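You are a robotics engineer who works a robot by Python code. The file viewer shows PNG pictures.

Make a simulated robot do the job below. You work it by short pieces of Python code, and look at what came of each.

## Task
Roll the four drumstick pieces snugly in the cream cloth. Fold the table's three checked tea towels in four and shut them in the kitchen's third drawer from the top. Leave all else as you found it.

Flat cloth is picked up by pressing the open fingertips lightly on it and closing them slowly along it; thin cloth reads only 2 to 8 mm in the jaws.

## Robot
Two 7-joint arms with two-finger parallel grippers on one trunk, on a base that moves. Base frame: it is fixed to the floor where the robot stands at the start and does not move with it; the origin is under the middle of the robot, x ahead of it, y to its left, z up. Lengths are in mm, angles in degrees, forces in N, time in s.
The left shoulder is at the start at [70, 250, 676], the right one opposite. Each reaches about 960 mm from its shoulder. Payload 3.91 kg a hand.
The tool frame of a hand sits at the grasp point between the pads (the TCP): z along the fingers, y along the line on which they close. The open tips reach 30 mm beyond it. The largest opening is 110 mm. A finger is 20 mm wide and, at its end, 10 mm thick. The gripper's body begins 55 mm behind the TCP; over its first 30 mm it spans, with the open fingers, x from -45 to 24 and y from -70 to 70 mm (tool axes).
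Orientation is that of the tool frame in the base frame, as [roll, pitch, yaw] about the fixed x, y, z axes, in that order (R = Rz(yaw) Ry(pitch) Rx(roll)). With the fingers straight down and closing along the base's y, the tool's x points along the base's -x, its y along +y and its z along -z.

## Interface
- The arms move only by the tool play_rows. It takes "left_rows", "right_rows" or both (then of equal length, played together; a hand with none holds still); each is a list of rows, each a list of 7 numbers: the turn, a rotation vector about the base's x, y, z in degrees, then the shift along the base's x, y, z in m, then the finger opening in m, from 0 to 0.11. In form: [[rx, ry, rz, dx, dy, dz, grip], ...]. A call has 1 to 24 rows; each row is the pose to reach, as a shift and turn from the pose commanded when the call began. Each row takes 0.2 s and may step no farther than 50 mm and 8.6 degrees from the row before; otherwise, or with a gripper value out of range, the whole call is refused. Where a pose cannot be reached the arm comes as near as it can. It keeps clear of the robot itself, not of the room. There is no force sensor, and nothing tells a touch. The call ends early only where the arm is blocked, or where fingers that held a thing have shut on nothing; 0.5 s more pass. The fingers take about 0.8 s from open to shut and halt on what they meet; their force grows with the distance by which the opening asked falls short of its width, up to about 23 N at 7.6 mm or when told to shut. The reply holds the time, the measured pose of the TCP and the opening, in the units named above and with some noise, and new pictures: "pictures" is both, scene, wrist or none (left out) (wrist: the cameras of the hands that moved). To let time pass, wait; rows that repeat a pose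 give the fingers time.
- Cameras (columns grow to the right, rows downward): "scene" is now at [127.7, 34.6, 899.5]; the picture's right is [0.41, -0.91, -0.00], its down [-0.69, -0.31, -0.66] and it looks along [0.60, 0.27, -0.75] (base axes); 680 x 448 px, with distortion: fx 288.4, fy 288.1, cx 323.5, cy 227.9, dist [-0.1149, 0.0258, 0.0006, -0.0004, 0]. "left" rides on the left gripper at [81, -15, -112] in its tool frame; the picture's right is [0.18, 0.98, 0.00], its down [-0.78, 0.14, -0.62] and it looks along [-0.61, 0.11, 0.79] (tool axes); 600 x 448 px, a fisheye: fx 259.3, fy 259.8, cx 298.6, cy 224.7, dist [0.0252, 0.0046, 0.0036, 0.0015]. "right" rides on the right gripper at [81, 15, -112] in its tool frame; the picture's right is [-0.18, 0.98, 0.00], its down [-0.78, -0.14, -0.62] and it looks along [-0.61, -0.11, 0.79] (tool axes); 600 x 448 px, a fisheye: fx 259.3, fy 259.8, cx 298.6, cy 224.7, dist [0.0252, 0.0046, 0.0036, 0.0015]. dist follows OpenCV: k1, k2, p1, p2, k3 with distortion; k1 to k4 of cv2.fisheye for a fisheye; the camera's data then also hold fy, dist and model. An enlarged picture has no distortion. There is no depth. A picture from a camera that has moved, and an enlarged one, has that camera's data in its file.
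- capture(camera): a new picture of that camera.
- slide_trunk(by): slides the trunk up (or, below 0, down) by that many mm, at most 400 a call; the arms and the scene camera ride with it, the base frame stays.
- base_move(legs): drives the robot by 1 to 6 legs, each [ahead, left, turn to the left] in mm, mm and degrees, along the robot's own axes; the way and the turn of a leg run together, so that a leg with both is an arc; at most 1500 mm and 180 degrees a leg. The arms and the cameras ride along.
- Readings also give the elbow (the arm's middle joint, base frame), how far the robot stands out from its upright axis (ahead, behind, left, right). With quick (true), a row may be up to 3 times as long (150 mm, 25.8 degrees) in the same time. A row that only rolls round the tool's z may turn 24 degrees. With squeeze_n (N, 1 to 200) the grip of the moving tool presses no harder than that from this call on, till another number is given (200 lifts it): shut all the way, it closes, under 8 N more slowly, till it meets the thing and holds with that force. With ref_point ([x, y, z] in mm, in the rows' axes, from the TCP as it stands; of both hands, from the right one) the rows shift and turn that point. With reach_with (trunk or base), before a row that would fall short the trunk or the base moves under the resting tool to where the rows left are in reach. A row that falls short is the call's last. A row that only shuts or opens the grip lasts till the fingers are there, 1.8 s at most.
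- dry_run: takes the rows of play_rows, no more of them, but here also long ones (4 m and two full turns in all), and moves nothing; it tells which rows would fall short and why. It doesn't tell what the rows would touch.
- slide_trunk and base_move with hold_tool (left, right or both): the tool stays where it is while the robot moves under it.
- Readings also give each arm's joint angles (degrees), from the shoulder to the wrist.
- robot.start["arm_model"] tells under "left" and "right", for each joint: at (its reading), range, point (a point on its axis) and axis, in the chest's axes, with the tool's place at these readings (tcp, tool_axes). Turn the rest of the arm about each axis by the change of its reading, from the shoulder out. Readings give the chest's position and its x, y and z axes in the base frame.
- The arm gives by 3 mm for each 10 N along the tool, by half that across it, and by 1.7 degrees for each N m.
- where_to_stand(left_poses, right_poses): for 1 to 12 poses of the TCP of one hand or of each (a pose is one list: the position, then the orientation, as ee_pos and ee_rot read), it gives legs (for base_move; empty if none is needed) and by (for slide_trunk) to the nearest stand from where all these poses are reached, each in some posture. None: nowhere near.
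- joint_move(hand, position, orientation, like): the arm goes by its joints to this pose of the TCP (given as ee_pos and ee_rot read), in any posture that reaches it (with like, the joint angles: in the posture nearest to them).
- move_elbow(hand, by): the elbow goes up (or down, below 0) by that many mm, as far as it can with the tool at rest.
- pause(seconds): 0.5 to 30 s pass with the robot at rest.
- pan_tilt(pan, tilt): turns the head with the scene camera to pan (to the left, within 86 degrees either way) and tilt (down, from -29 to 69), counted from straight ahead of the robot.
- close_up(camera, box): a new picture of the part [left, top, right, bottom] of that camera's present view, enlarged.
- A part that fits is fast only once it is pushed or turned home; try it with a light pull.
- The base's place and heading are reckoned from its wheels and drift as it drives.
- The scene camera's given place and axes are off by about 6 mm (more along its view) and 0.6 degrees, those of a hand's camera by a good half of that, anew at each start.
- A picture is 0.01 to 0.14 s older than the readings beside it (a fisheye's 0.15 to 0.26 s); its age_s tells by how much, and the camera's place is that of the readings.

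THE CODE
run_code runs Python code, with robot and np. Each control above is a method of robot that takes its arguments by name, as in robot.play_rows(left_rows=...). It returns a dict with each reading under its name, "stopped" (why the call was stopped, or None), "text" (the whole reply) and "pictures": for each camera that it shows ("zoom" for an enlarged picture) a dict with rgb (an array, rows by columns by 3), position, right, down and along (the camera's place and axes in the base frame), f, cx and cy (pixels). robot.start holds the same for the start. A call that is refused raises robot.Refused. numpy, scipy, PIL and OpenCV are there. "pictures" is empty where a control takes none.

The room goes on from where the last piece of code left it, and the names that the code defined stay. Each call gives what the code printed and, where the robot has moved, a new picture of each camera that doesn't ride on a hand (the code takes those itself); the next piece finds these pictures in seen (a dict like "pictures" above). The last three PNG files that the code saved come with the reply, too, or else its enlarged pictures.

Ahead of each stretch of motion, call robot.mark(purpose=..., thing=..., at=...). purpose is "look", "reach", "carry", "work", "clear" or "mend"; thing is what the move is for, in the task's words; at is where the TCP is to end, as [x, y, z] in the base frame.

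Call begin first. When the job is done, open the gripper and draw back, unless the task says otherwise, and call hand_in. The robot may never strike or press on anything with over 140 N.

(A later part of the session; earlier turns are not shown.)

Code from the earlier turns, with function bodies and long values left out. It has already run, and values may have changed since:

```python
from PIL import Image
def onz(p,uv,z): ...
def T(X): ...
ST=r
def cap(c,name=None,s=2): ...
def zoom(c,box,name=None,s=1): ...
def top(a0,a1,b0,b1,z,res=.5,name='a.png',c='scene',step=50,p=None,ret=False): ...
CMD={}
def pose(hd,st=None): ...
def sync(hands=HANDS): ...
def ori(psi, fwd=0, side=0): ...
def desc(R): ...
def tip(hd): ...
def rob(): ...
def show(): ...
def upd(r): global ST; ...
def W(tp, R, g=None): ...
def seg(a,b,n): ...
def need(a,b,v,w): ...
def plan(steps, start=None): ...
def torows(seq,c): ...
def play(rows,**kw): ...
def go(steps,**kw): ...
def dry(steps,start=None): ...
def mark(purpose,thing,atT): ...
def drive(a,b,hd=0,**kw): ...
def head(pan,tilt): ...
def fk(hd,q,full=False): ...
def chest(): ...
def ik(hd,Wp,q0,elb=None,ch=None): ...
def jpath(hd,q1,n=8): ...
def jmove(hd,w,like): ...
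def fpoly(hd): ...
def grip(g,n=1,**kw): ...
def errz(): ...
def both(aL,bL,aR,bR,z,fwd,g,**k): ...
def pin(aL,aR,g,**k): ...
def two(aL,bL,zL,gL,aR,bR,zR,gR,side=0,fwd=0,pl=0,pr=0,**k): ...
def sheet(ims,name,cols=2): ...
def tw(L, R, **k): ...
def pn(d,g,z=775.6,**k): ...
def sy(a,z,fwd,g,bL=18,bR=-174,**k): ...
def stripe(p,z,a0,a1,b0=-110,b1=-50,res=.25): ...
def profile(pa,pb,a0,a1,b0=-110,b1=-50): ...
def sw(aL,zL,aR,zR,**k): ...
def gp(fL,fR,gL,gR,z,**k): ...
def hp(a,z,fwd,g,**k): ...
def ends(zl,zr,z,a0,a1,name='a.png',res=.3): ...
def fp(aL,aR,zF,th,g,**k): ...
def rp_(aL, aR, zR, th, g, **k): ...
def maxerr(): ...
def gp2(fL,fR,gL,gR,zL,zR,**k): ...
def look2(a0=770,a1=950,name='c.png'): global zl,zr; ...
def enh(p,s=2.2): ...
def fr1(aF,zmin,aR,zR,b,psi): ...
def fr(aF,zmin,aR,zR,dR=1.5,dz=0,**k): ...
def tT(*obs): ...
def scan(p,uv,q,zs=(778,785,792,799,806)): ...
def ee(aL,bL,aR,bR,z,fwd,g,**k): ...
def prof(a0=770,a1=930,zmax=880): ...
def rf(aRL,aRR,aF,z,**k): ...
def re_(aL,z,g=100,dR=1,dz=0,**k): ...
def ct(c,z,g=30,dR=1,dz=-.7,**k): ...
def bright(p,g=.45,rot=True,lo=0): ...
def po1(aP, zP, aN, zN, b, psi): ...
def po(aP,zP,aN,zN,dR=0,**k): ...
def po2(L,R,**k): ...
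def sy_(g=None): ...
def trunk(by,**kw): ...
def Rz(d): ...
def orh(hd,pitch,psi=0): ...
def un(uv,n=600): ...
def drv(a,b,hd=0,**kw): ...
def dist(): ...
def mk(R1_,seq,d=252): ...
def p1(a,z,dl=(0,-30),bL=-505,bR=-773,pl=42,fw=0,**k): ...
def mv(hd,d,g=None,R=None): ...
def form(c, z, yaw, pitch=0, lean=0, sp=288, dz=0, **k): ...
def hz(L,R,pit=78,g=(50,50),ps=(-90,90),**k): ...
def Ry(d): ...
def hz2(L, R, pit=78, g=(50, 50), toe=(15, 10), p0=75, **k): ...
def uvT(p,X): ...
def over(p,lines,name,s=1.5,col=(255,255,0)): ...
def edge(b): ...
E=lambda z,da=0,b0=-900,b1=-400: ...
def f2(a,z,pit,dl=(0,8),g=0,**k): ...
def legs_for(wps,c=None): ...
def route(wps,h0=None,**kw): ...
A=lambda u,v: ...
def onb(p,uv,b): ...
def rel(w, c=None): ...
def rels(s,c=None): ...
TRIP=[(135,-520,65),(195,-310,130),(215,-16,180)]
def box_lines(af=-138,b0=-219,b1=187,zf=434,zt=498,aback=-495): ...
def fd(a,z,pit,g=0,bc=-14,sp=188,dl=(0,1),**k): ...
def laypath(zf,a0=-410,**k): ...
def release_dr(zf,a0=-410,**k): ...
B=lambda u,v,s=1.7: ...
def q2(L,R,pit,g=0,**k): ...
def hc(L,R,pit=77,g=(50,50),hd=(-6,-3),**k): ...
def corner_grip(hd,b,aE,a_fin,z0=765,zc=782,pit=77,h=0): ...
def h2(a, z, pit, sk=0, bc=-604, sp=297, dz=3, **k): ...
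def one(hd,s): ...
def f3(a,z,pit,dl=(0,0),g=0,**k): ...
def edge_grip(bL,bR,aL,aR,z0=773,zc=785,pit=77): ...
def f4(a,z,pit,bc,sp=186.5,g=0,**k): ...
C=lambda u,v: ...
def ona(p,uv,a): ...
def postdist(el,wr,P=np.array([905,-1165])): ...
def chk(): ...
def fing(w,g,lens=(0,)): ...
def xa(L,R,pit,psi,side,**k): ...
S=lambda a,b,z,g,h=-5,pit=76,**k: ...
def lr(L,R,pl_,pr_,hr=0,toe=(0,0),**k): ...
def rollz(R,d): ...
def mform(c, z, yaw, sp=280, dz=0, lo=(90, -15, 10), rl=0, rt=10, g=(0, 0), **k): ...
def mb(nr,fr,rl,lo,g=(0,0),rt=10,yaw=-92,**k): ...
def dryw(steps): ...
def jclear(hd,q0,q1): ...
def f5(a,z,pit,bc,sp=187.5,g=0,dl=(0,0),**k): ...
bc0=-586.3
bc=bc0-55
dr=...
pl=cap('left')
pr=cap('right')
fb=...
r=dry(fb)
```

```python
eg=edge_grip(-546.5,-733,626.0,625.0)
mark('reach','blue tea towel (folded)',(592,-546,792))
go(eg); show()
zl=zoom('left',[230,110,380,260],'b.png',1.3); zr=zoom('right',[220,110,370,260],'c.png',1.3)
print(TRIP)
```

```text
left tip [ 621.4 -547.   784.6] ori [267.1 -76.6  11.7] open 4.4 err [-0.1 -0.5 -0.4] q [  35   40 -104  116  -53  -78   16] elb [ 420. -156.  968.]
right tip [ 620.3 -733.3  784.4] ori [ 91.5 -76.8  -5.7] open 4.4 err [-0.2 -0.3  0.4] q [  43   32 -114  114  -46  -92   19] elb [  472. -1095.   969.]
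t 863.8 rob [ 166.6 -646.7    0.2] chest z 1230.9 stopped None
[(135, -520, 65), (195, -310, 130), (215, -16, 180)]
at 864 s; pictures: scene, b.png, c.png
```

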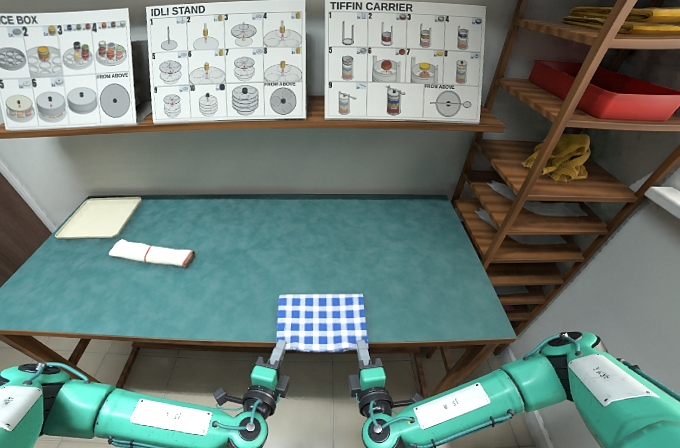

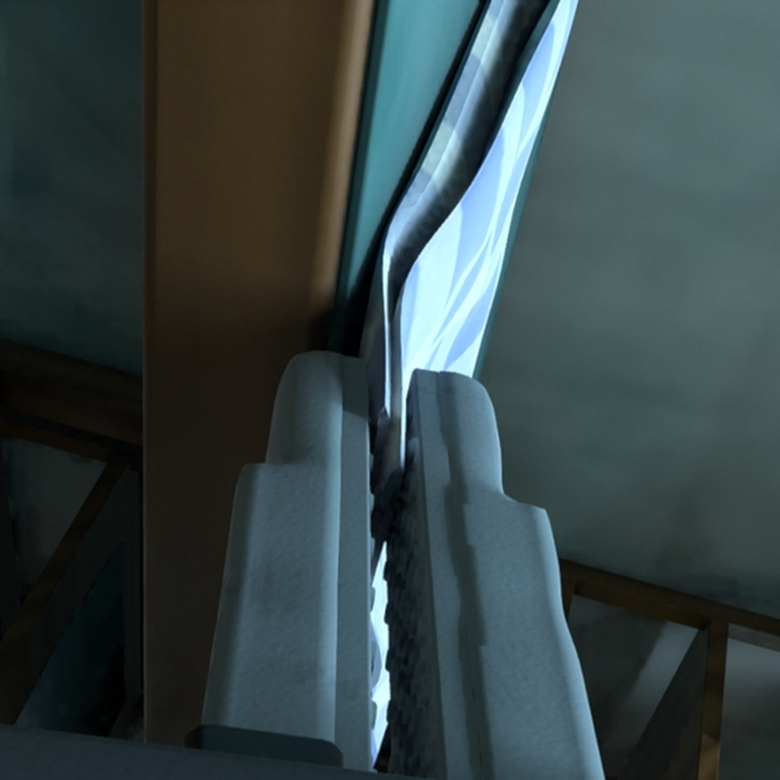

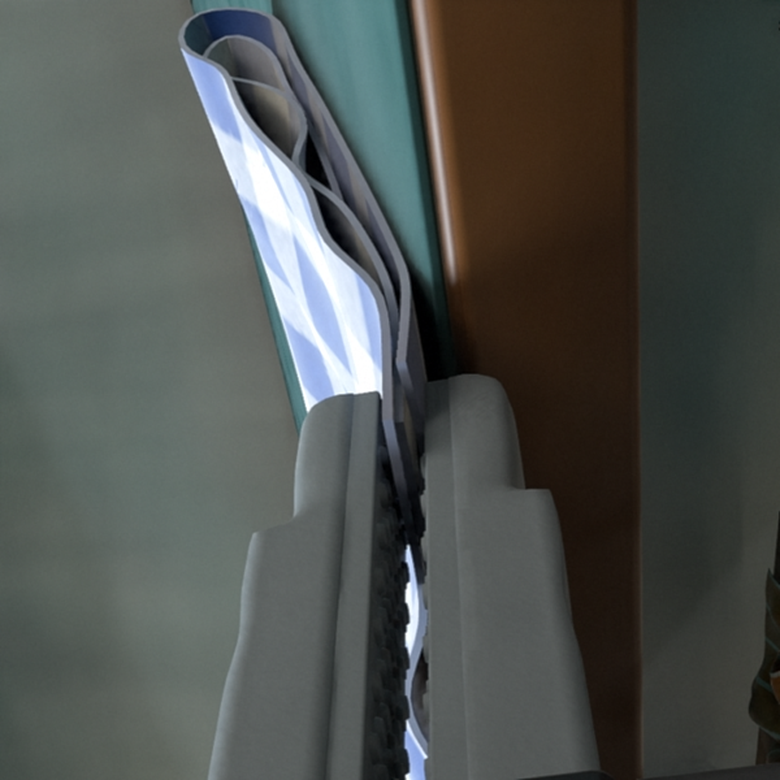

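```python
up=[f4(628,830,62,-641,v=24),f4(647,890,45,-644),f4(657,940,35,-646.5,v=30)]
r=dry(up)
if 'every row' in r['text']:
    mark('carry','blue tea towel (folded)',(640,-553,965))
    go(up); show()
    zs=zoom('scene',[240,240,410,370],'a.png',1.3)
    zoom('scene',[40,185,215,290],'b.png',1.5)
```

```text
8 rows; every row is in reach
left tip [ 657.9 -553.3  939.1] ori [267.1 -34.8  11.9] open 4.4 err [ 0.8  0.1 -1. ] q [ 62  43 -83 135  32 -82  -6] elb [ 511. -139. 1090.]
right tip [ 656.9 -740.1  939.5] ori [ 91.4 -35.   -6.2] open 4.3 err [-0.1 -0.6 -0.6] q [ 65  39 -86 135  32 -90  -1] elb [  536. -1134.  1097.]
t 866.5 rob [ 166.6 -646.7    0.2] chest z 1231.4 stopped None
at 867 s; pictures: scene, a.png, b.png
```

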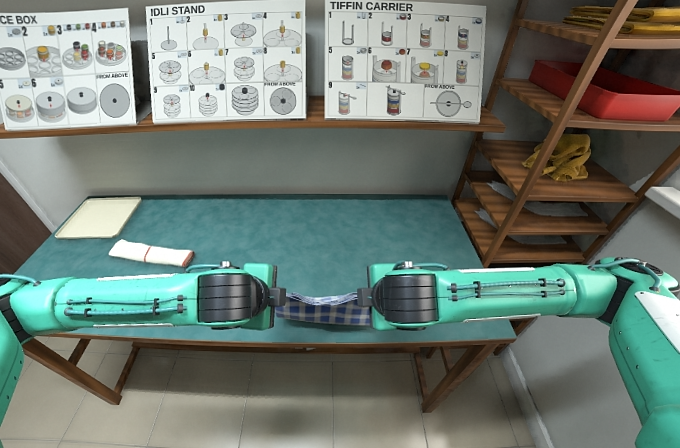

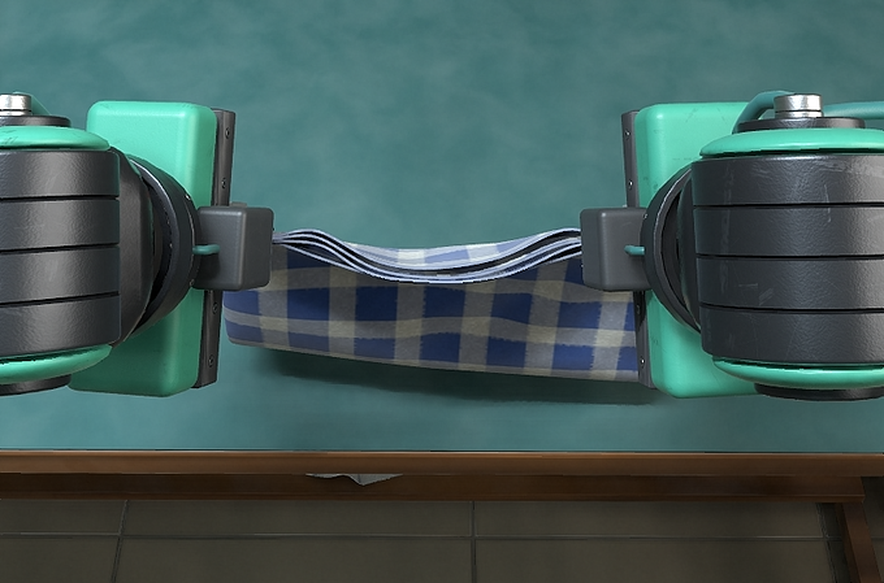

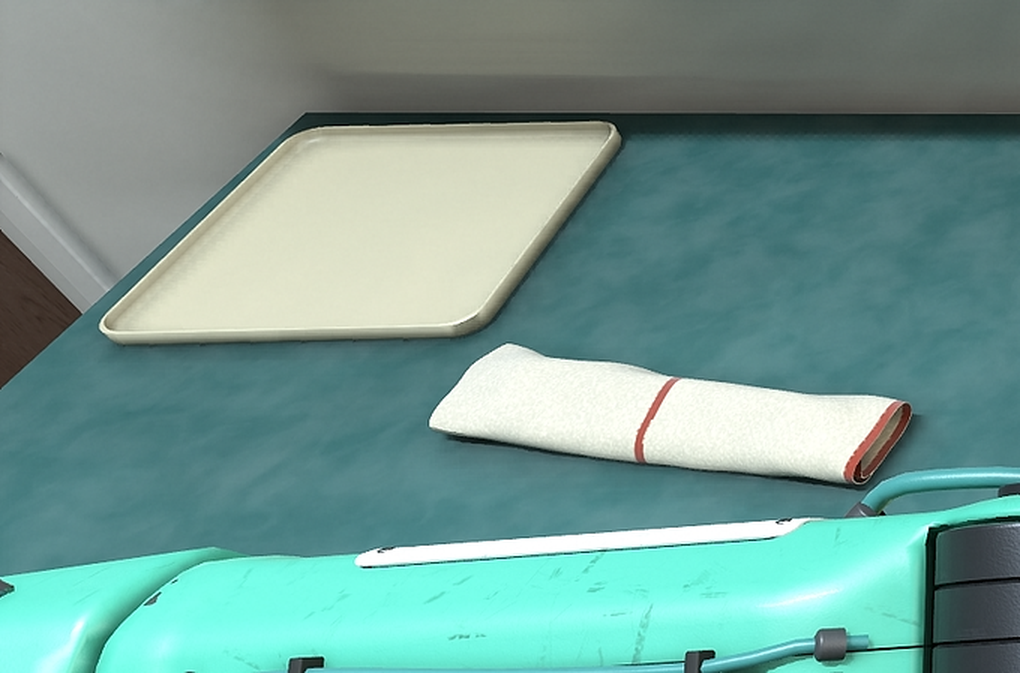

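```python
mark('carry','blue tea towel (folded)',(-260,-110,965))
r=route(TRIP,h0=0); show(); print(r['stopped'])
p=cap('scene'); over(p,box_lines(-135,-216,188,439,503),'s.png',1.5)
```

```text
left tip [-266.3  -99.3  939.2] ori [ 86.   34.1 -12.4] open 4.3 err [0. 0. 0.] q [ 62  43 -83 135  33 -83  -7] elb [-129. -516. 1091.]
right tip [-262.2   86.8  939.8] ori [270.7  35.    5.3] open 4.3 err [0. 0. 0.] q [ 65  39 -86 134  32 -90  -1] elb [-136.  477. 1098.]
t 875.7 rob [218.7 -13.9 179.1] chest z 1231.4 stopped None
None
at 876 s; pictures: scene, s.png
```

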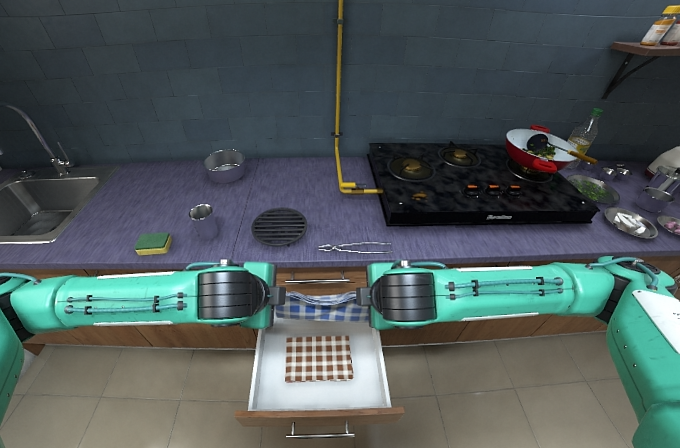

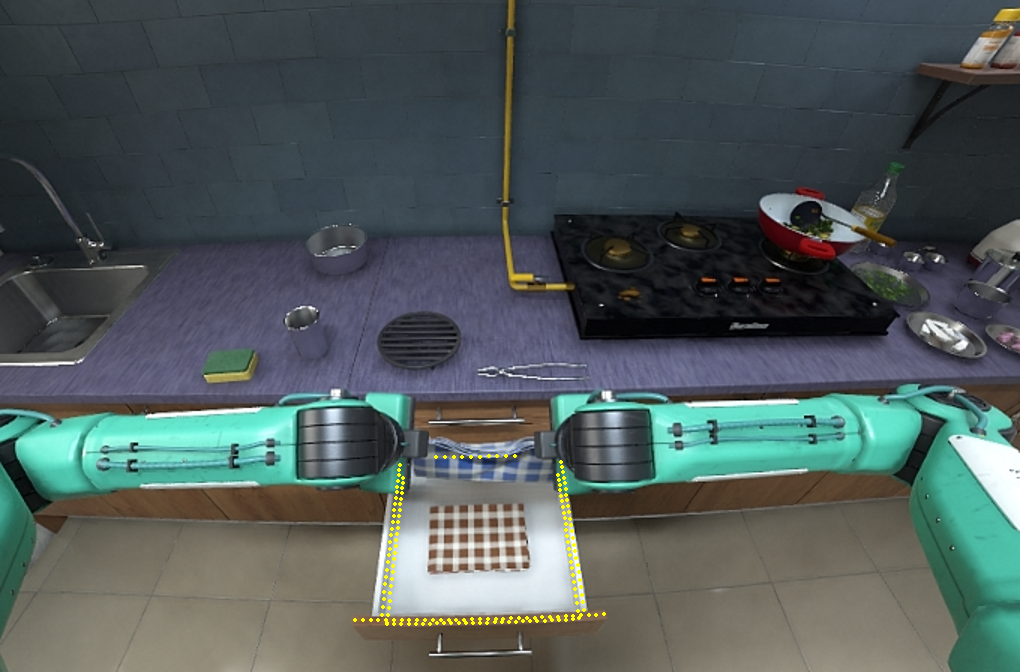

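```python
mark('carry','blue tea towel (folded)',(-247,-99,655))
trunk(-310); show()
p=cap('scene'); over(p,box_lines(-135,-216,188,439,503),'s.png',1.5)
pl=cap('left'); pr=cap('right')
over(pl,box_lines(-135,-216,188,439,503)+[[(a,b,457) for a in(-403,-242) for b in np.arange(-130,96,15)]],'b.png',1.5)
over(pr,box_lines(-135,-216,188,439,503)+[[(a,b,457) for a in(-403,-242) for b in np.arange(-130,96,15)]],'c.png',1.5)
```

```text
left tip [-266.6  -98.9  630. ] ori [ 85.9  34.1 -12.3] open 4.3 err [0. 0. 0.] q [ 62  43 -83 135  33 -83  -7] elb [-128. -515.  781.]
right tip [-262.9   87.6  630.4] ori [270.7  35.    5.2] open 4.3 err [0. 0. 0.] q [ 65  39 -86 134  33 -90  -1] elb [-136.  478.  788.]
t 880.3 rob [218.7 -13.9 179. ] chest z 922.4 stopped None
at 880 s; pictures: scene, s.png, b.png, c.png
```

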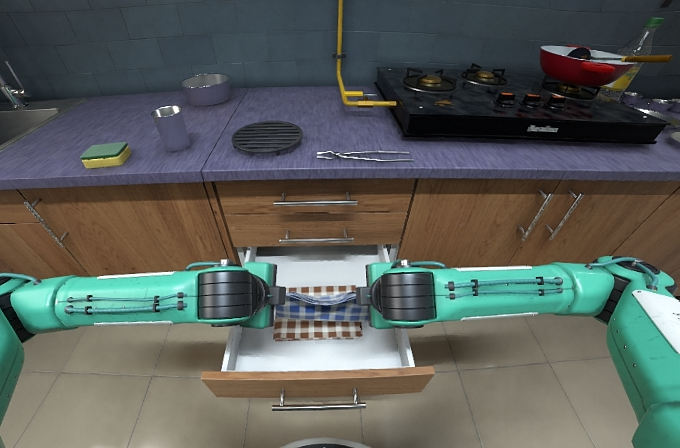

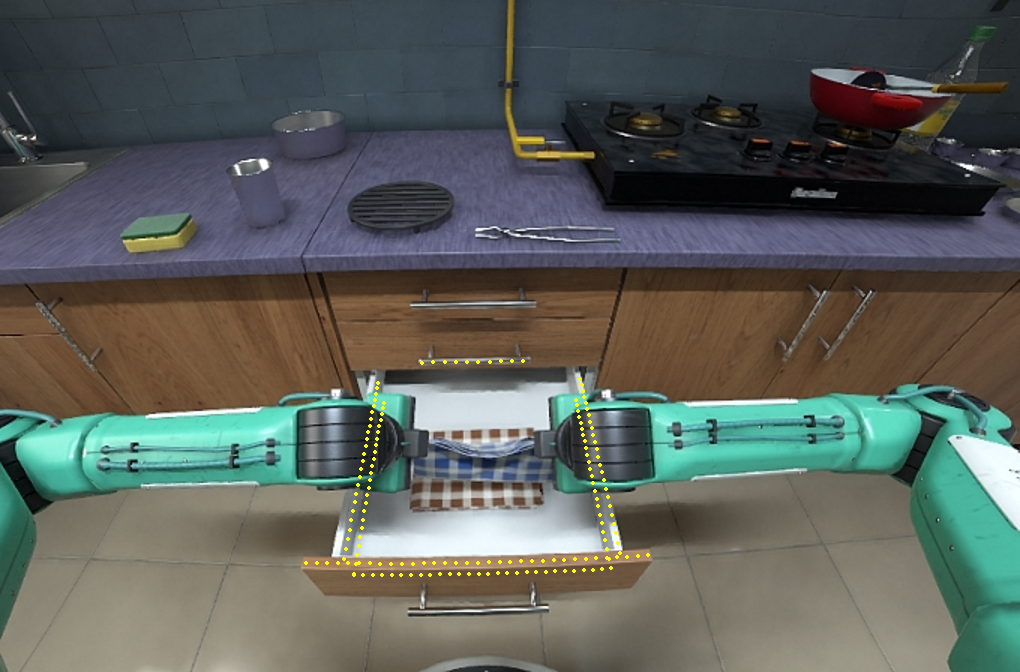

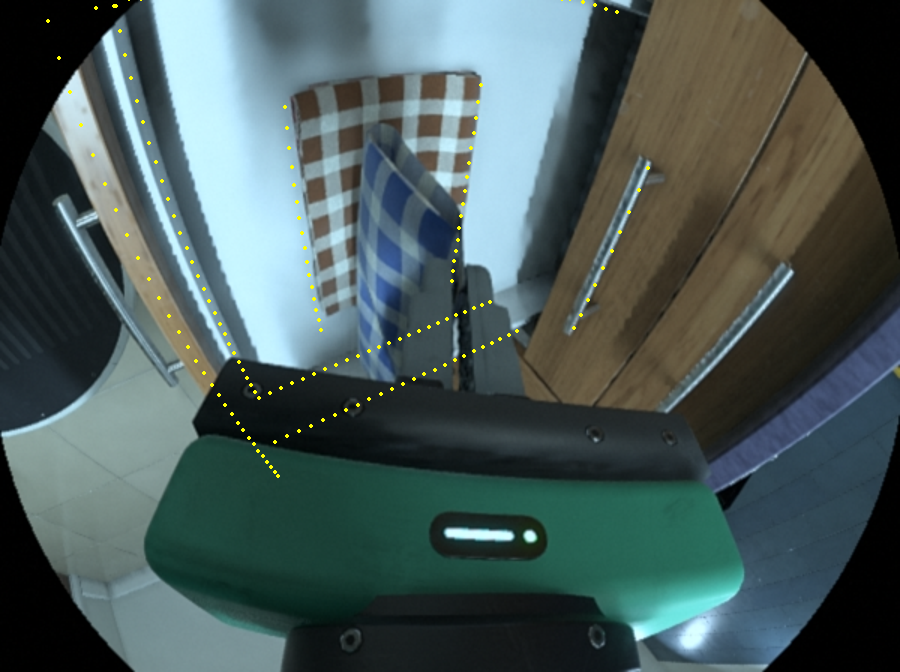

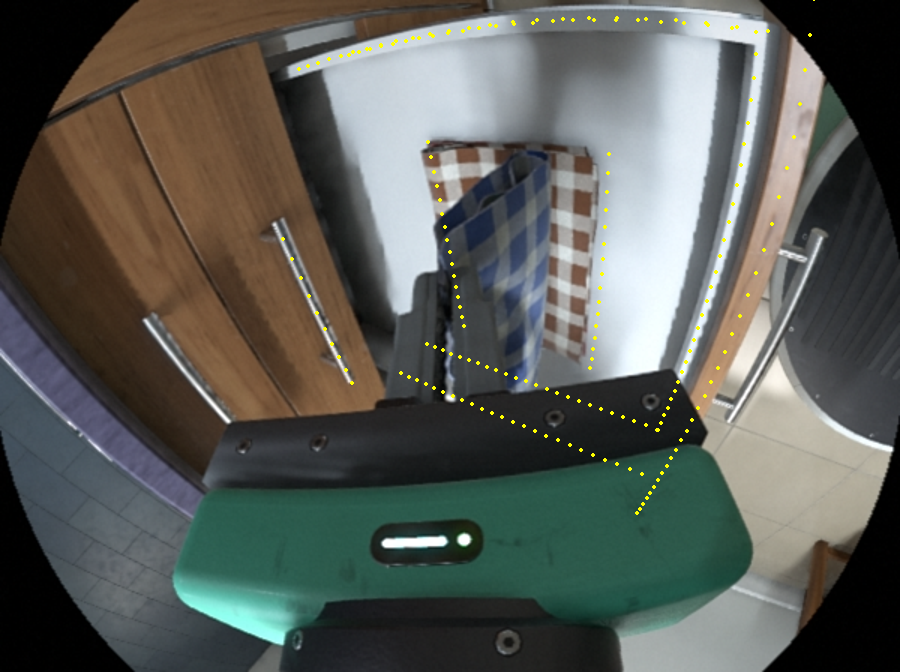

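```python
print(onz(pl,[A(293,97),A(480,76),A(328,314)],455).round(1))
print(onz(pr,[A(423,149),A(590,150),A(583,360)],455).round(1))
print(onz(p,[A(410,511),A(543,507),A(432,431),A(531,428)],455).round(1))
print(tT((pl,A(293,97)),(p,A(410,511))), tT((pr,A(590,150)),(p,A(543,507))))
kw=dict(bc=-21,sp=186.5,dl=(0,0)); zf=456; a0=-406
lp=laypath(zf,a0,**kw)+[fd(a0+126,zf+18,31,v=10,**kw)]
for s_ in lp: print((s_['left'][0]+30*s_['left'][1][:,2]).round(),(s_['right'][0]+30*s_['right'][1][:,2]).round())
r=dry(lp+release_dr(zf,a0,**kw))
```

```text
[[194.1 206.4 455. ]
 [339.4 256.6 455. ]
 [265.7   3.5 455. ]]
[[418.3  46.7 455. ]
 [273.  -10.  455. ]
 [199.8 196.2 455. ]]
[[192.6 204.2 455. ]
 [264.9  -7.3 455. ]
 [355.5 229.3 455. ]
 [418.2  48.3 455. ]]
(array([-249.6, -134.2,  450.3]), [0.5, 0.5]) (array([-258.2,   91.5,  440.9]), [2.1, 2.1])
[-381. -114.  626.] [-381.   72.  626.]
[-406. -114.  602.] [-406.   72.  602.]
[-394. -114.  589.] [-394.   72.  589.]
[-364. -114.  579.] [-364.   72.  579.]
[-329. -114.  552.] [-329.   72.  552.]
[-299. -114.  512.] [-299.   72.  512.]
[-284. -114.  480.] [-284.   72.  480.]
[-280. -114.  474.] [-280.   72.  474.]
25 rows; every row is in reach
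at 880 s; pictures: scene
```

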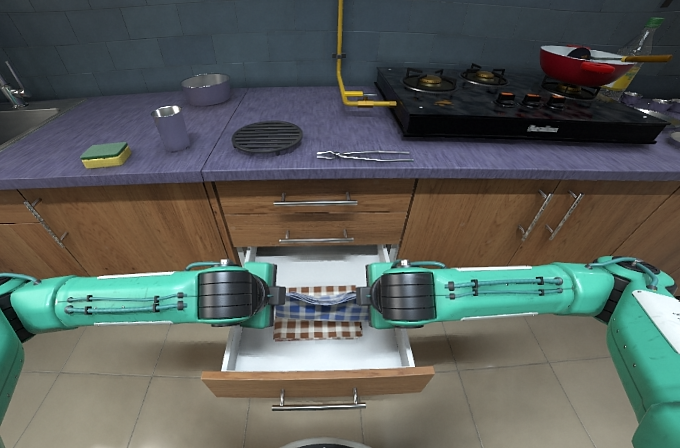

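```python
print([T(x).round().tolist() for x in onz(pl,[A(293,97),A(480,76)],455)],[T(x).round().tolist() for x in onz(pr,[A(423,149),A(590,150)],455)])
a0=-410; zf=457
lp=laypath(zf,a0,**kw)+[fd(a0+126,zf+18,31,v=10,**kw)]
mark('carry','blue tea towel (into the third drawer)',(-268,-114,500))
go(lp); show()
pl=cap('left'); pr=cap('right')
Image.fromarray(np.hstack([pl['rgb'],pr['rgb']])).resize((1800,672),Image.BICUBIC).save('c.png')
zoom('scene',[220,240,420,380],'a.png',1.5)
```

```text
[[-249.0, -135.0, 455.0], [-403.0, -137.0, 455.0]] [[-412.0, 87.0, 455.0], [-256.0, 95.0, 455.0]]
left tip [-284.4 -114.2  475.2] ori [ 86.7  30.6 -11.6] open 4.3 err [-0.4  0.1  0.2] q [ 50  43 -89 119  22 -67  -8] elb [ -93. -515.  724.]
right tip [-283.5   71.8  474.6] ori [271.4  30.7   5.7] open 4.3 err [ 0.4 -0.5 -0.3] q [ 54  35 -93 117  22 -75  -3] elb [-113.  455.  721.]
t 885.0 rob [218.7 -13.9 179. ] chest z 921.6 stopped None
at 885 s; pictures: scene, c.png, a.png
```

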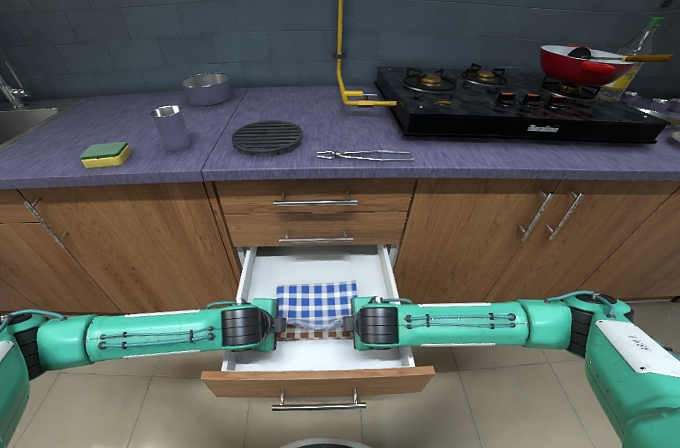

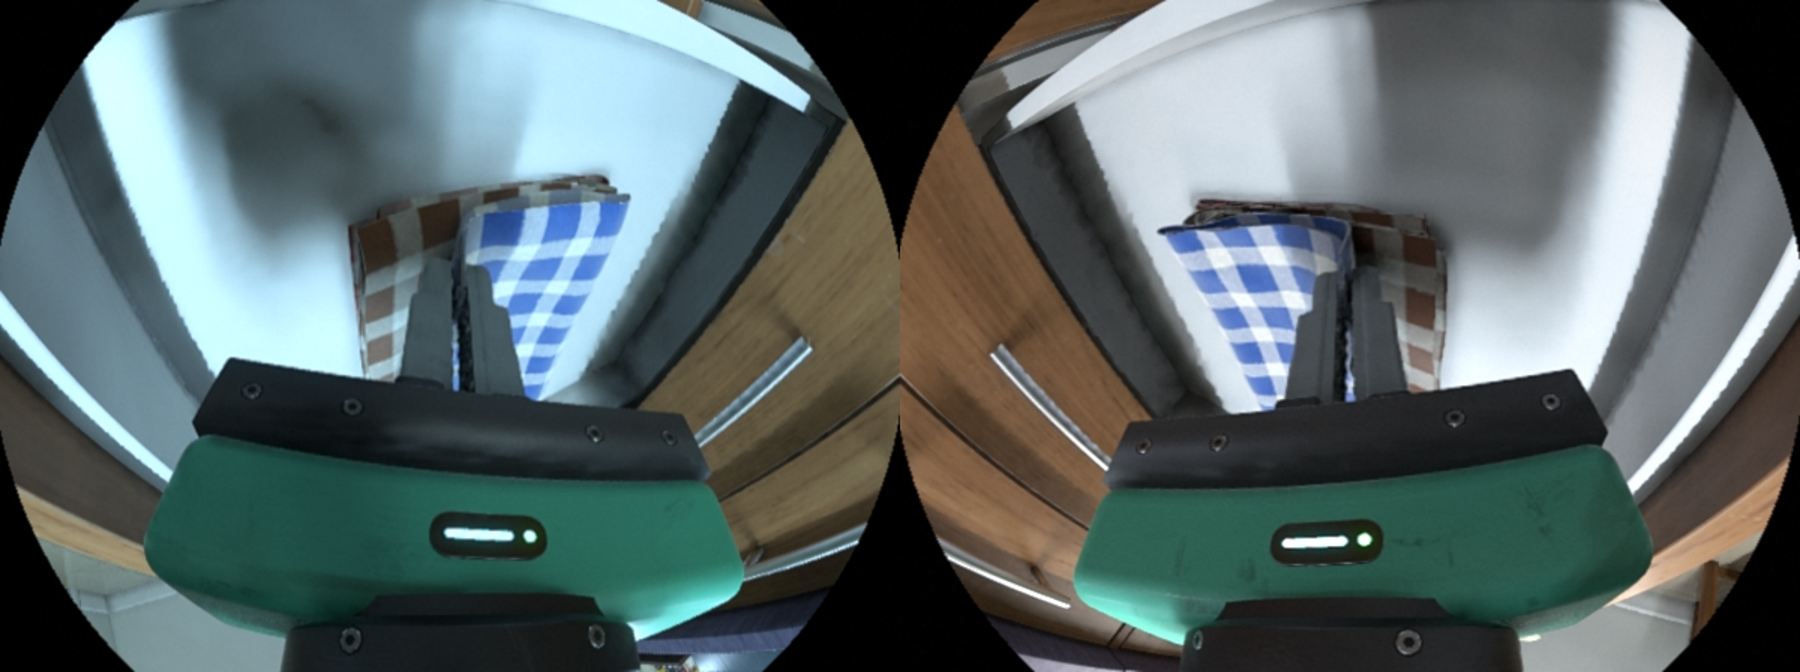

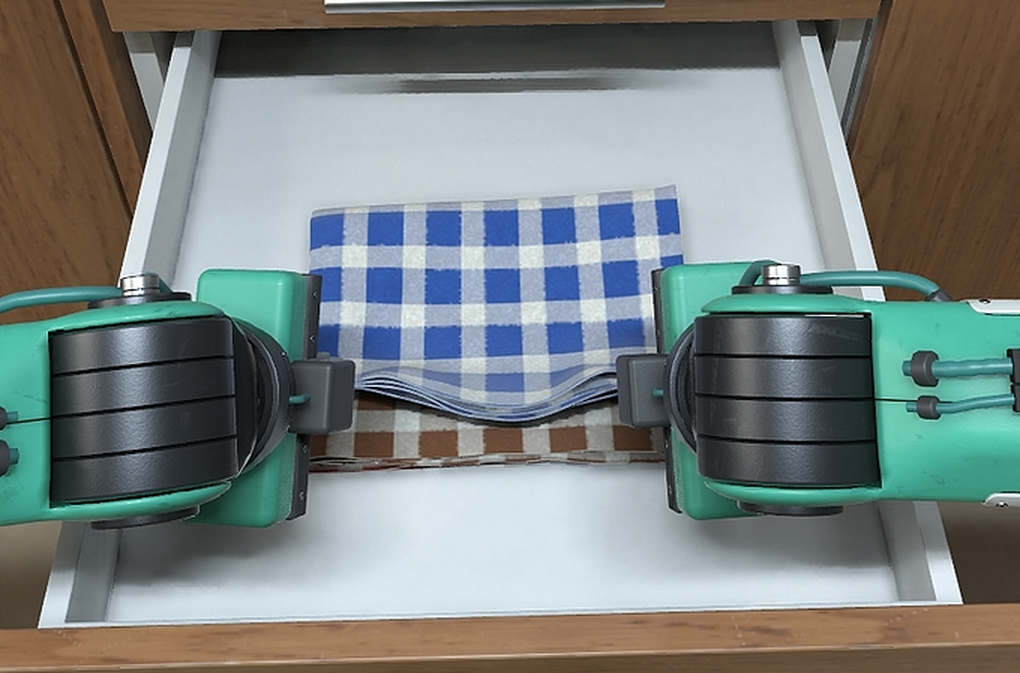

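```python
go([fd(-273,zf+18,30,v=8,**kw)]); show()
mark('clear','blue tea towel (in the third drawer)',(-250,-114,645))
grip(dict(left=18,right=18)); print(ST['left_opening'],ST['right_opening'])
if min(ST['left_opening'],ST['right_opening'])>12:
    go([fd(-258,zf+32,29,24,v=14,**kw),fd(-252,zf+72,31,30,v=25,**kw)]); show()
    pl=cap('left'); pr=cap('right')
    Image.fromarray(np.hstack([pl['rgb'],pr['rgb']])).resize((1800,672),Image.BICUBIC).save('c.png')
    zoom('scene',[220,240,420,380],'a.png',1.5)
```

```text
left tip [-273.5 -114.7  475. ] ori [ 86.6  29.8 -11.5] open 4.3 err [-0.5 -0.4 -0. ] q [ 49  43 -89 120  22 -68  -8] elb [ -89. -517.  724.]
right tip [-272.5   72.2  474.2] ori [271.5  29.9   5.8] open 4.3 err [ 0.4  0.  -0.8] q [ 53  35 -93 118  22 -76  -3] elb [-110.  458.  719.]
t 886.2 rob [218.7 -13.9 179. ] chest z 921.6 stopped None
18.3 18.3
left tip [-252.4 -114.5  529.4] ori [ 86.9  30.8 -11.6] open 30.2 err [-0.4 -0.2  0.4] q [ 52  45 -87 129  24 -75  -7] elb [ -92. -525.  737.]
right tip [-252.    72.   528.9] ori [271.6  30.8   5.8] open 30.2 err [-0.1 -0.3 -0.1] q [ 56  36 -91 126  25 -83  -1] elb [-118.  464.  736.]
t 888.4 rob [218.7 -13.9 179. ] chest z 920.6 stopped None
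at 888 s; pictures: scene, c.png, a.png
```

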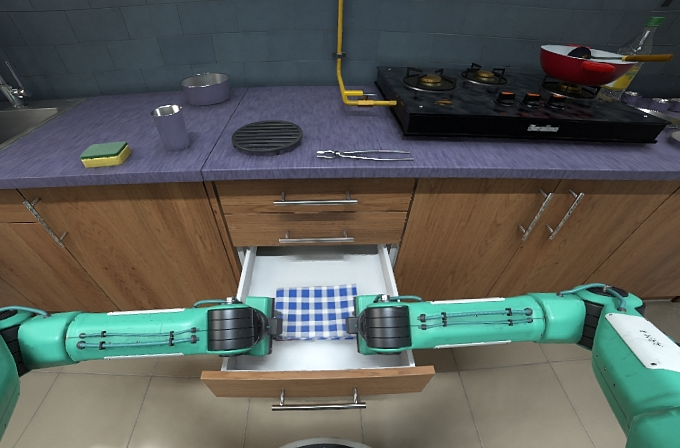

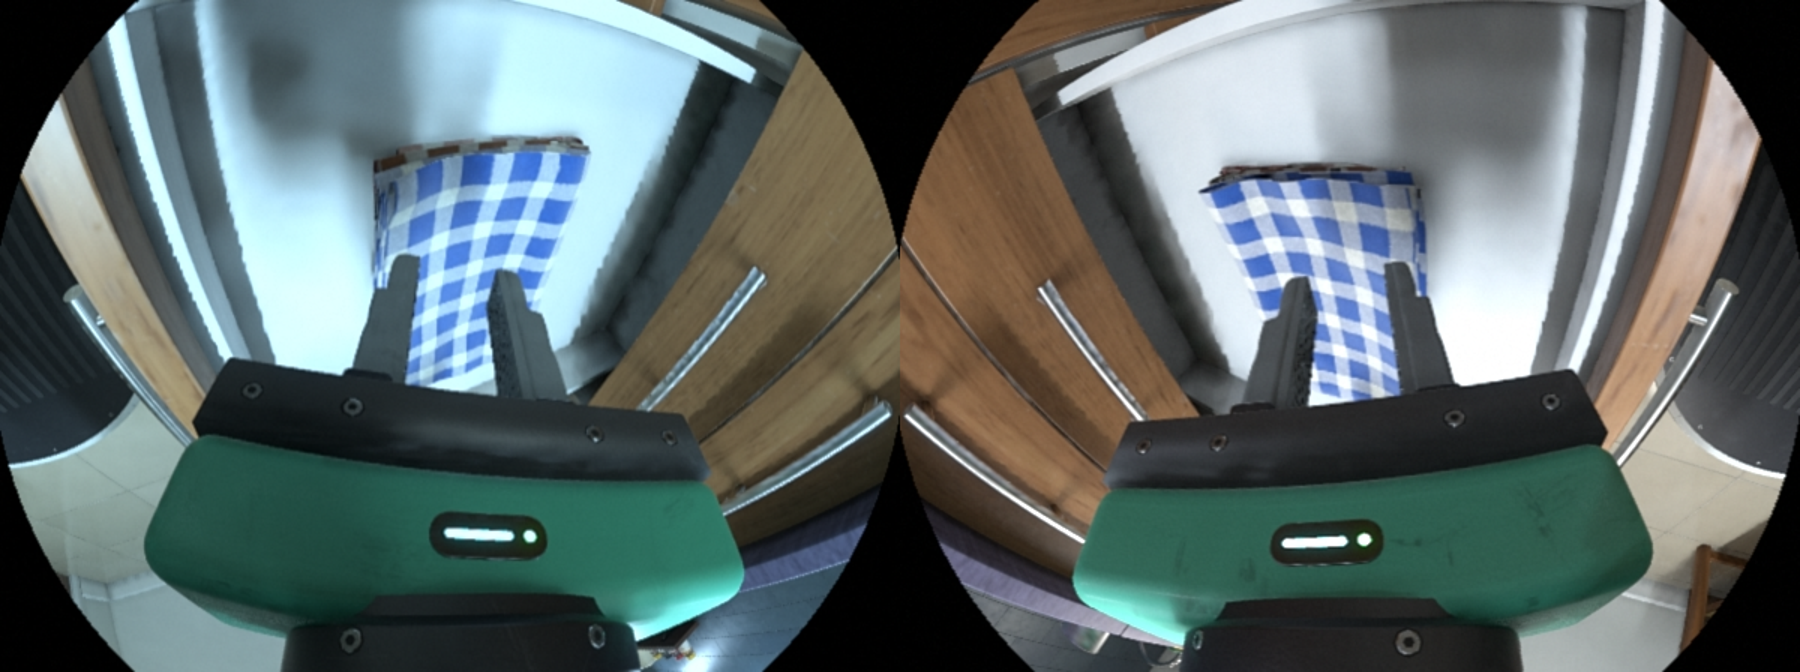

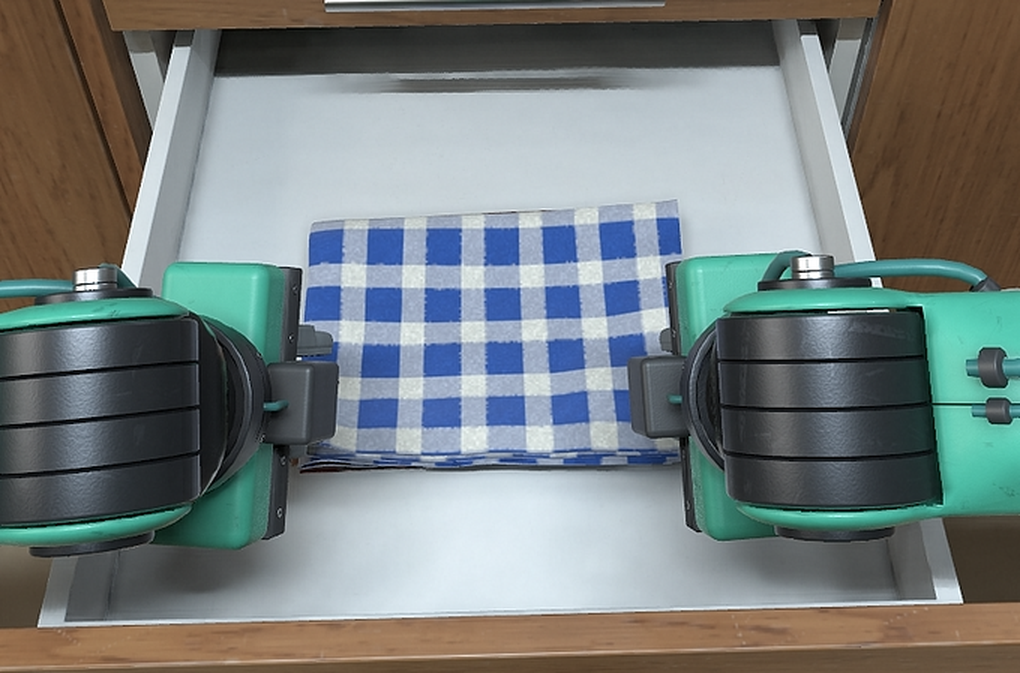

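```python
zl=zoom('left',[230,70,420,260],'b.png',1.3); zr=zoom('right',[180,80,370,270],'c.png',1.3)
mark('clear','blue tea towel (in the third drawer)',(-237,-114,665))
trunk(110); show()
zs=zoom('scene',[200,240,440,440],'a.png',1.5)
print(ST['stands out'])
```

```text
left tip [-252.4 -114.7  638.5] ori [ 86.9  30.7 -11.6] open 30.2 err [0. 0. 0.] q [ 52  45 -87 129  24 -74  -6] elb [ -93. -525.  850.]
right tip [-251.5   71.8  637.5] ori [271.6  30.7   5.8] open 30.2 err [0. 0. 0.] q [ 56  36 -92 126  24 -83  -1] elb [-119.  464.  847.]
t 890.3 rob [218.7 -13.9 179. ] chest z 1031.8 stopped None
[500.0, 290.0, 590.0, 540.0]
at 890 s; pictures: scene, b.png, c.png, a.png
```

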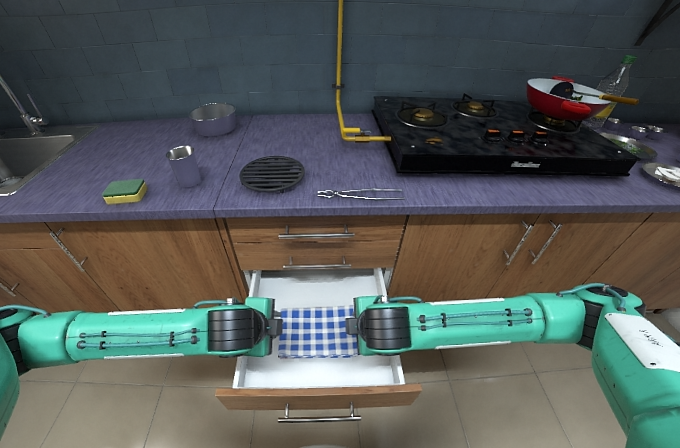

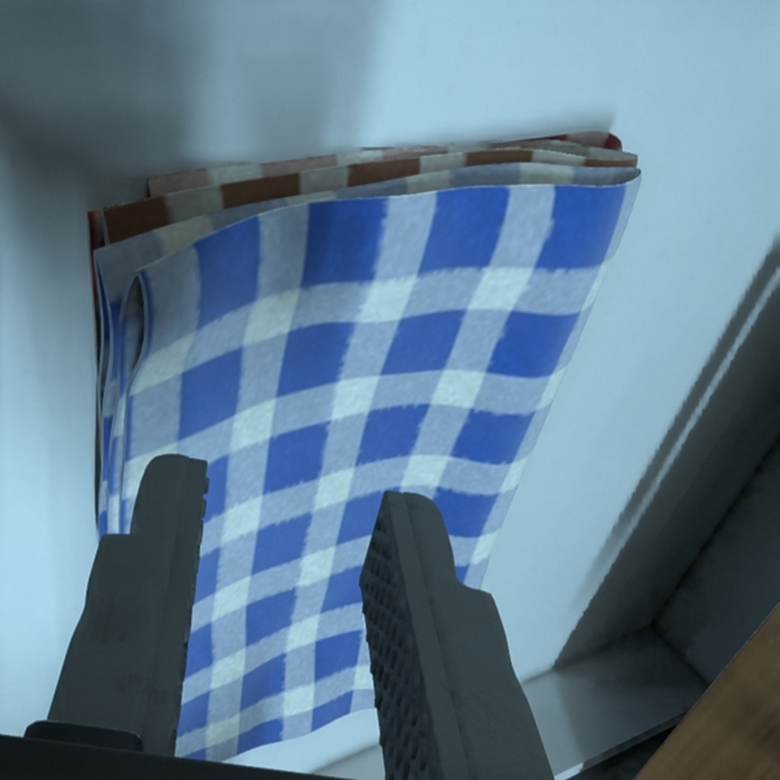

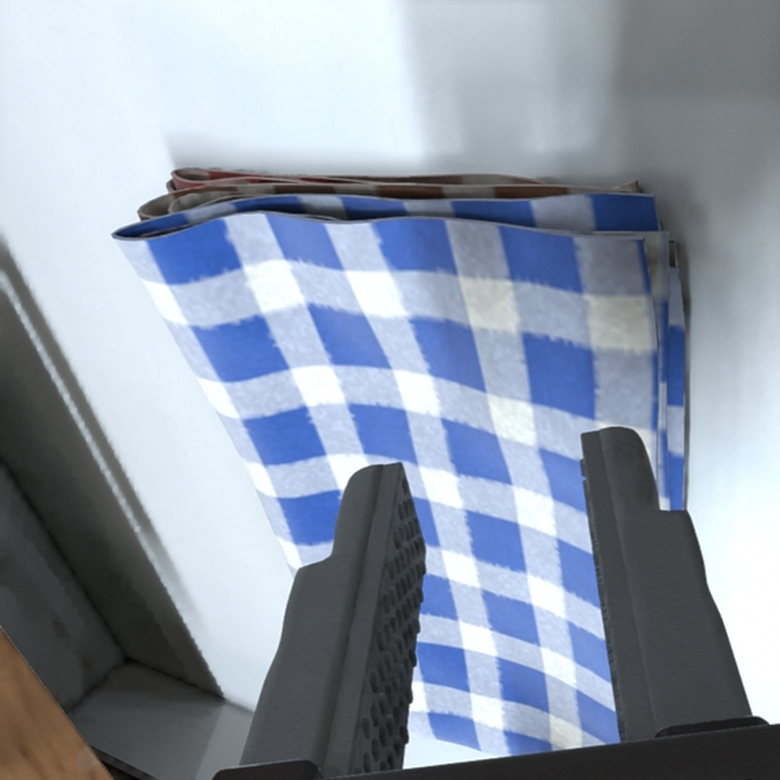

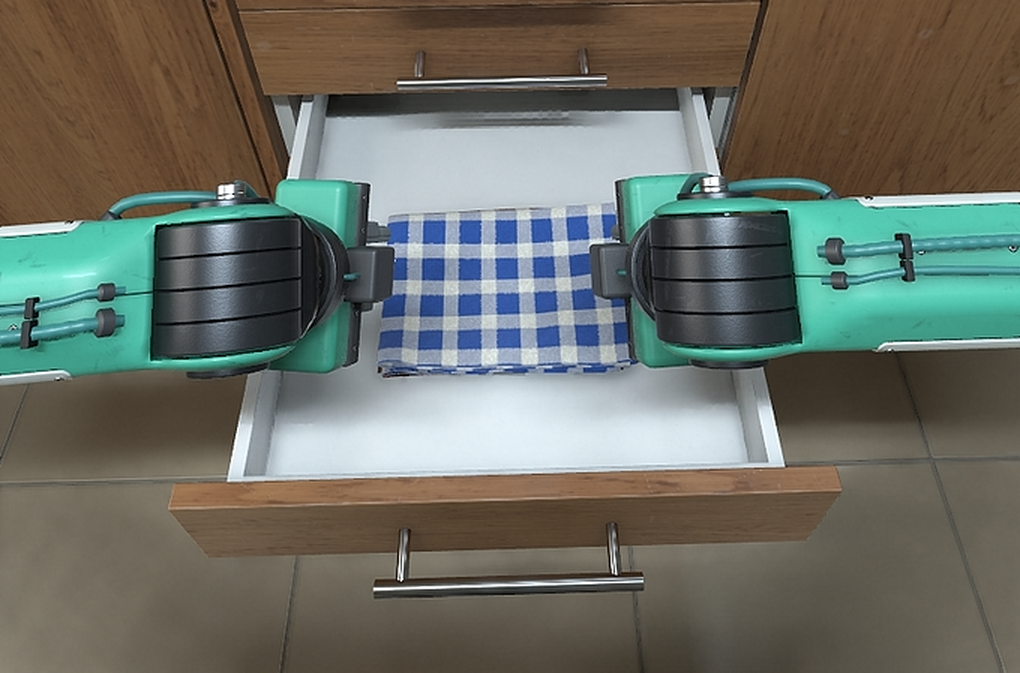

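```python
f=lambda p_,uv,z:[T(x).round(1).tolist() for x in onz(p_,uv,z)]
print('outer top',f(zs,[A(168,510),A(841,490)],529)); print('inner top',f(zs,[A(173,484),A(835,466)],529))
print('bar3',f(zs,[A(374,588),A(643,581)],467)); print('bar2',f(zs,[A(397,84),A(607,80)],597)); print('front2 bottom',f(zs,[A(263,94),A(738,87)],533))
S3=lambda u,v:(u/1.3-.12,v/1.3-.12)
print('blue far left corner',tT((zl,S3(638,175)),(zs,A(388,216))))
def RP(a,b,z,pit,h=0,g=0,**k): return dict(right=W((a,b,z),orh(180+h,pit,90),g),**k)
Lpark=W((-255,-200,660),CMD['left'][1],40)
app=[dict(RP(-190,45,625,45,6,15),left=mv('left',(0,-40,10),g=35)),dict(RP(-115,20,580,60,10,0),left=Lpark),RP(-94,12,540,68,10),RP(-96,10,503,72,10,v=22)]
push=[RP(-122,10,501,73,10,v=12),RP(-300,5,500,75,6,v=24),RP(-470,0,499,77,3,v=24),RP(-494,0,499,77,3,v=8)]
r=dry(app+push)
```

```text
outer top [[-124.9, -265.0, 529.0], [-126.6, 223.8, 529.0]]
inner top [[-141.8, -265.8, 529.0], [-142.6, 223.9, 529.0]]
bar3 [[-87.5, -120.3, 467.0], [-87.2, 79.5, 467.0]]
bar2 [[-458.4, -120.2, 597.0], [-458.9, 78.6, 597.0]]
front2 bottom [[-500.5, -266.4, 533.0], [-499.0, 222.4, 533.0]]
blue far left corner (array([-398.6, -136.3,  462.7]), [1.1, 1.1])
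31 rows; every row is in reach
at 890 s; pictures: scene
```

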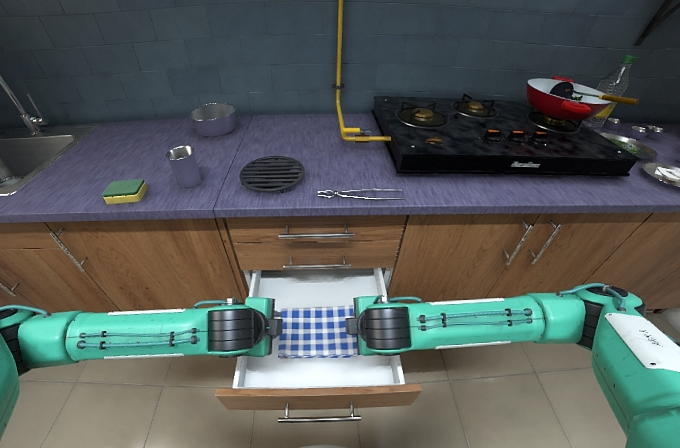

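```python
app=[dict(RP(-190,45,625,45,6,15),left=mv('left',(0,-40,10),g=35)),dict(RP(-125,20,580,60,10,0),left=Lpark),RP(-102,12,540,68,10),RP(-106,10,503,72,10,v=22)]
push=[RP(-126,10,501,73,10,v=11),RP(-160,9,501,73,9,v=17),RP(-300,5,500,75,6,v=24),RP(-455,0,499,77,3,v=24),RP(-486,0,499,77,3,v=11)]
r=dry(app+push)
if 'every row' in r['text']:
    mark('reach','third drawer',(-78,15,512))
    go(app)
    mark('work','third drawer (push shut)',(-465,2,506))
    go(push); show()
    zs=zoom('scene',[200,200,440,360],'a.png',1.5)
    pr=cap('right','b.png',1.5)
```

```text
29 rows; every row is in reach
left tip [-254.6 -200.3  660.6] ori [ 86.9  30.4 -11.6] open 40.3 err [ 0.3 -0.3  0.6] q [ 54  60 -85 133  30 -65 -13] elb [ -36. -595.  903.]
right tip [-485.8    0.3  500.3] ori [270.8  77.3   3.1] open 0.0 err [0.2 0.3 1.2] q [  48    9 -103   62  -37  -62   31] elb [-136.  287.  761.]
t 897.9 rob [218.7 -13.9 179. ] chest z 1030.5 stopped None
at 898 s; pictures: scene, a.png, b.png
```

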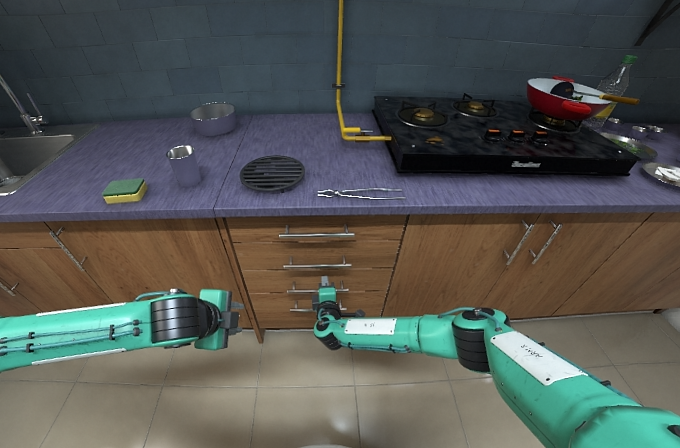

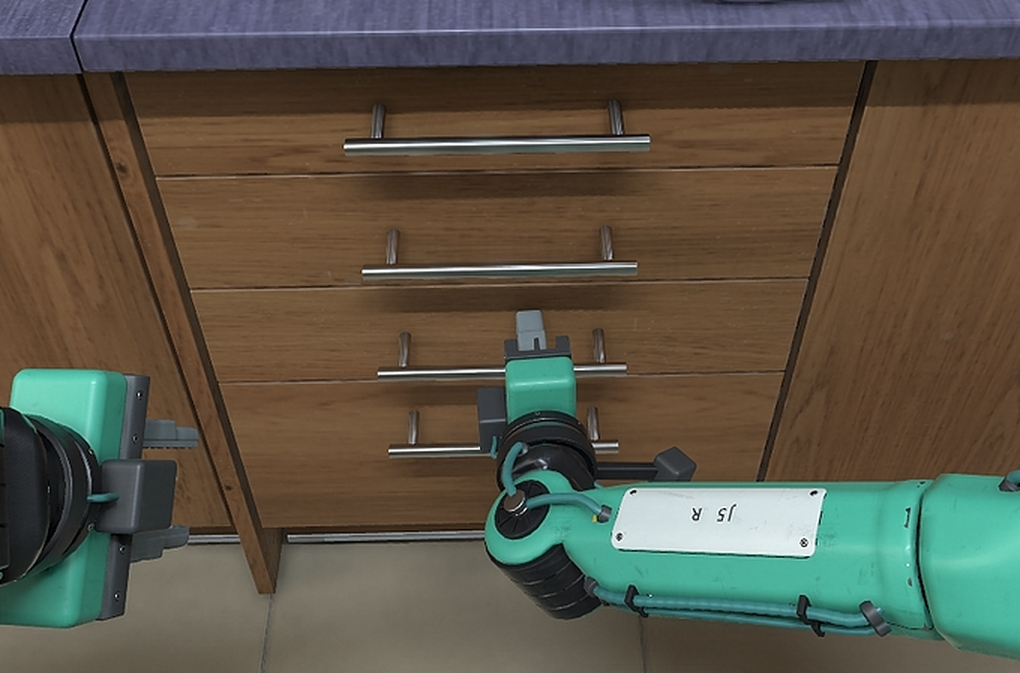

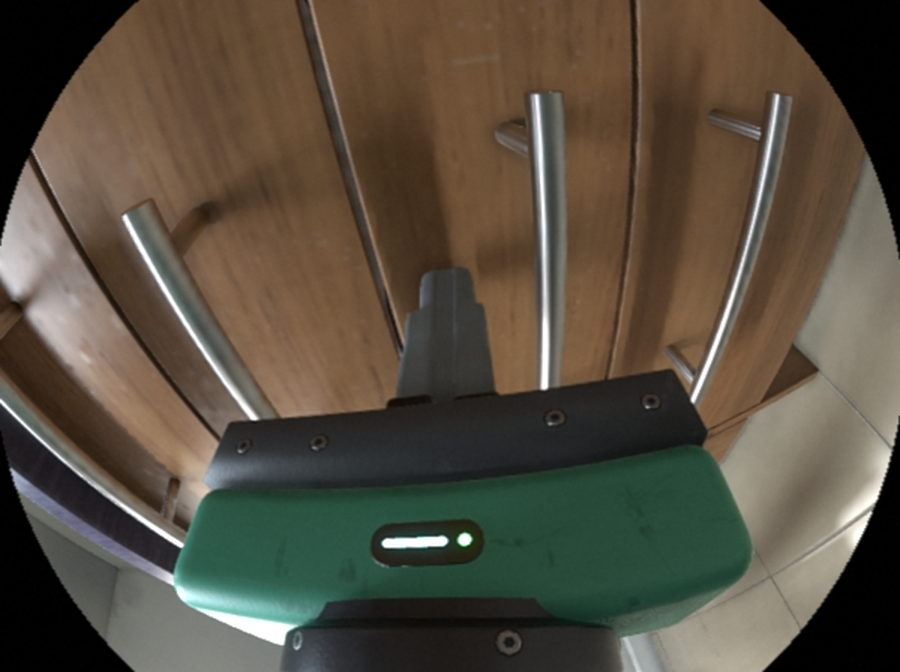

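```python
print('bar1',f(zs,[A(345,147),A(650,142)],727)); print('bar2',f(zs,[A(362,272),A(637,268)],597)); print('bar3',f(zs,[A(378,374),A(627,369)],467))
z1=zoom('scene',[225,232,285,315],'a.png',1.5); z2=zoom('scene',[360,232,420,315],'b.png',1.5)
z3=zoom('right',[190,60,450,260],'c.png',1.5)
```

```text
bar1 [[-456.3, -119.3, 727.0], [-456.9, 77.8, 727.0]]
bar2 [[-459.4, -120.6, 597.0], [-458.9, 78.5, 597.0]]
bar3 [[-461.1, -119.9, 467.0], [-461.6, 79.7, 467.0]]
at 898 s; pictures: a.png, b.png, c.png
```

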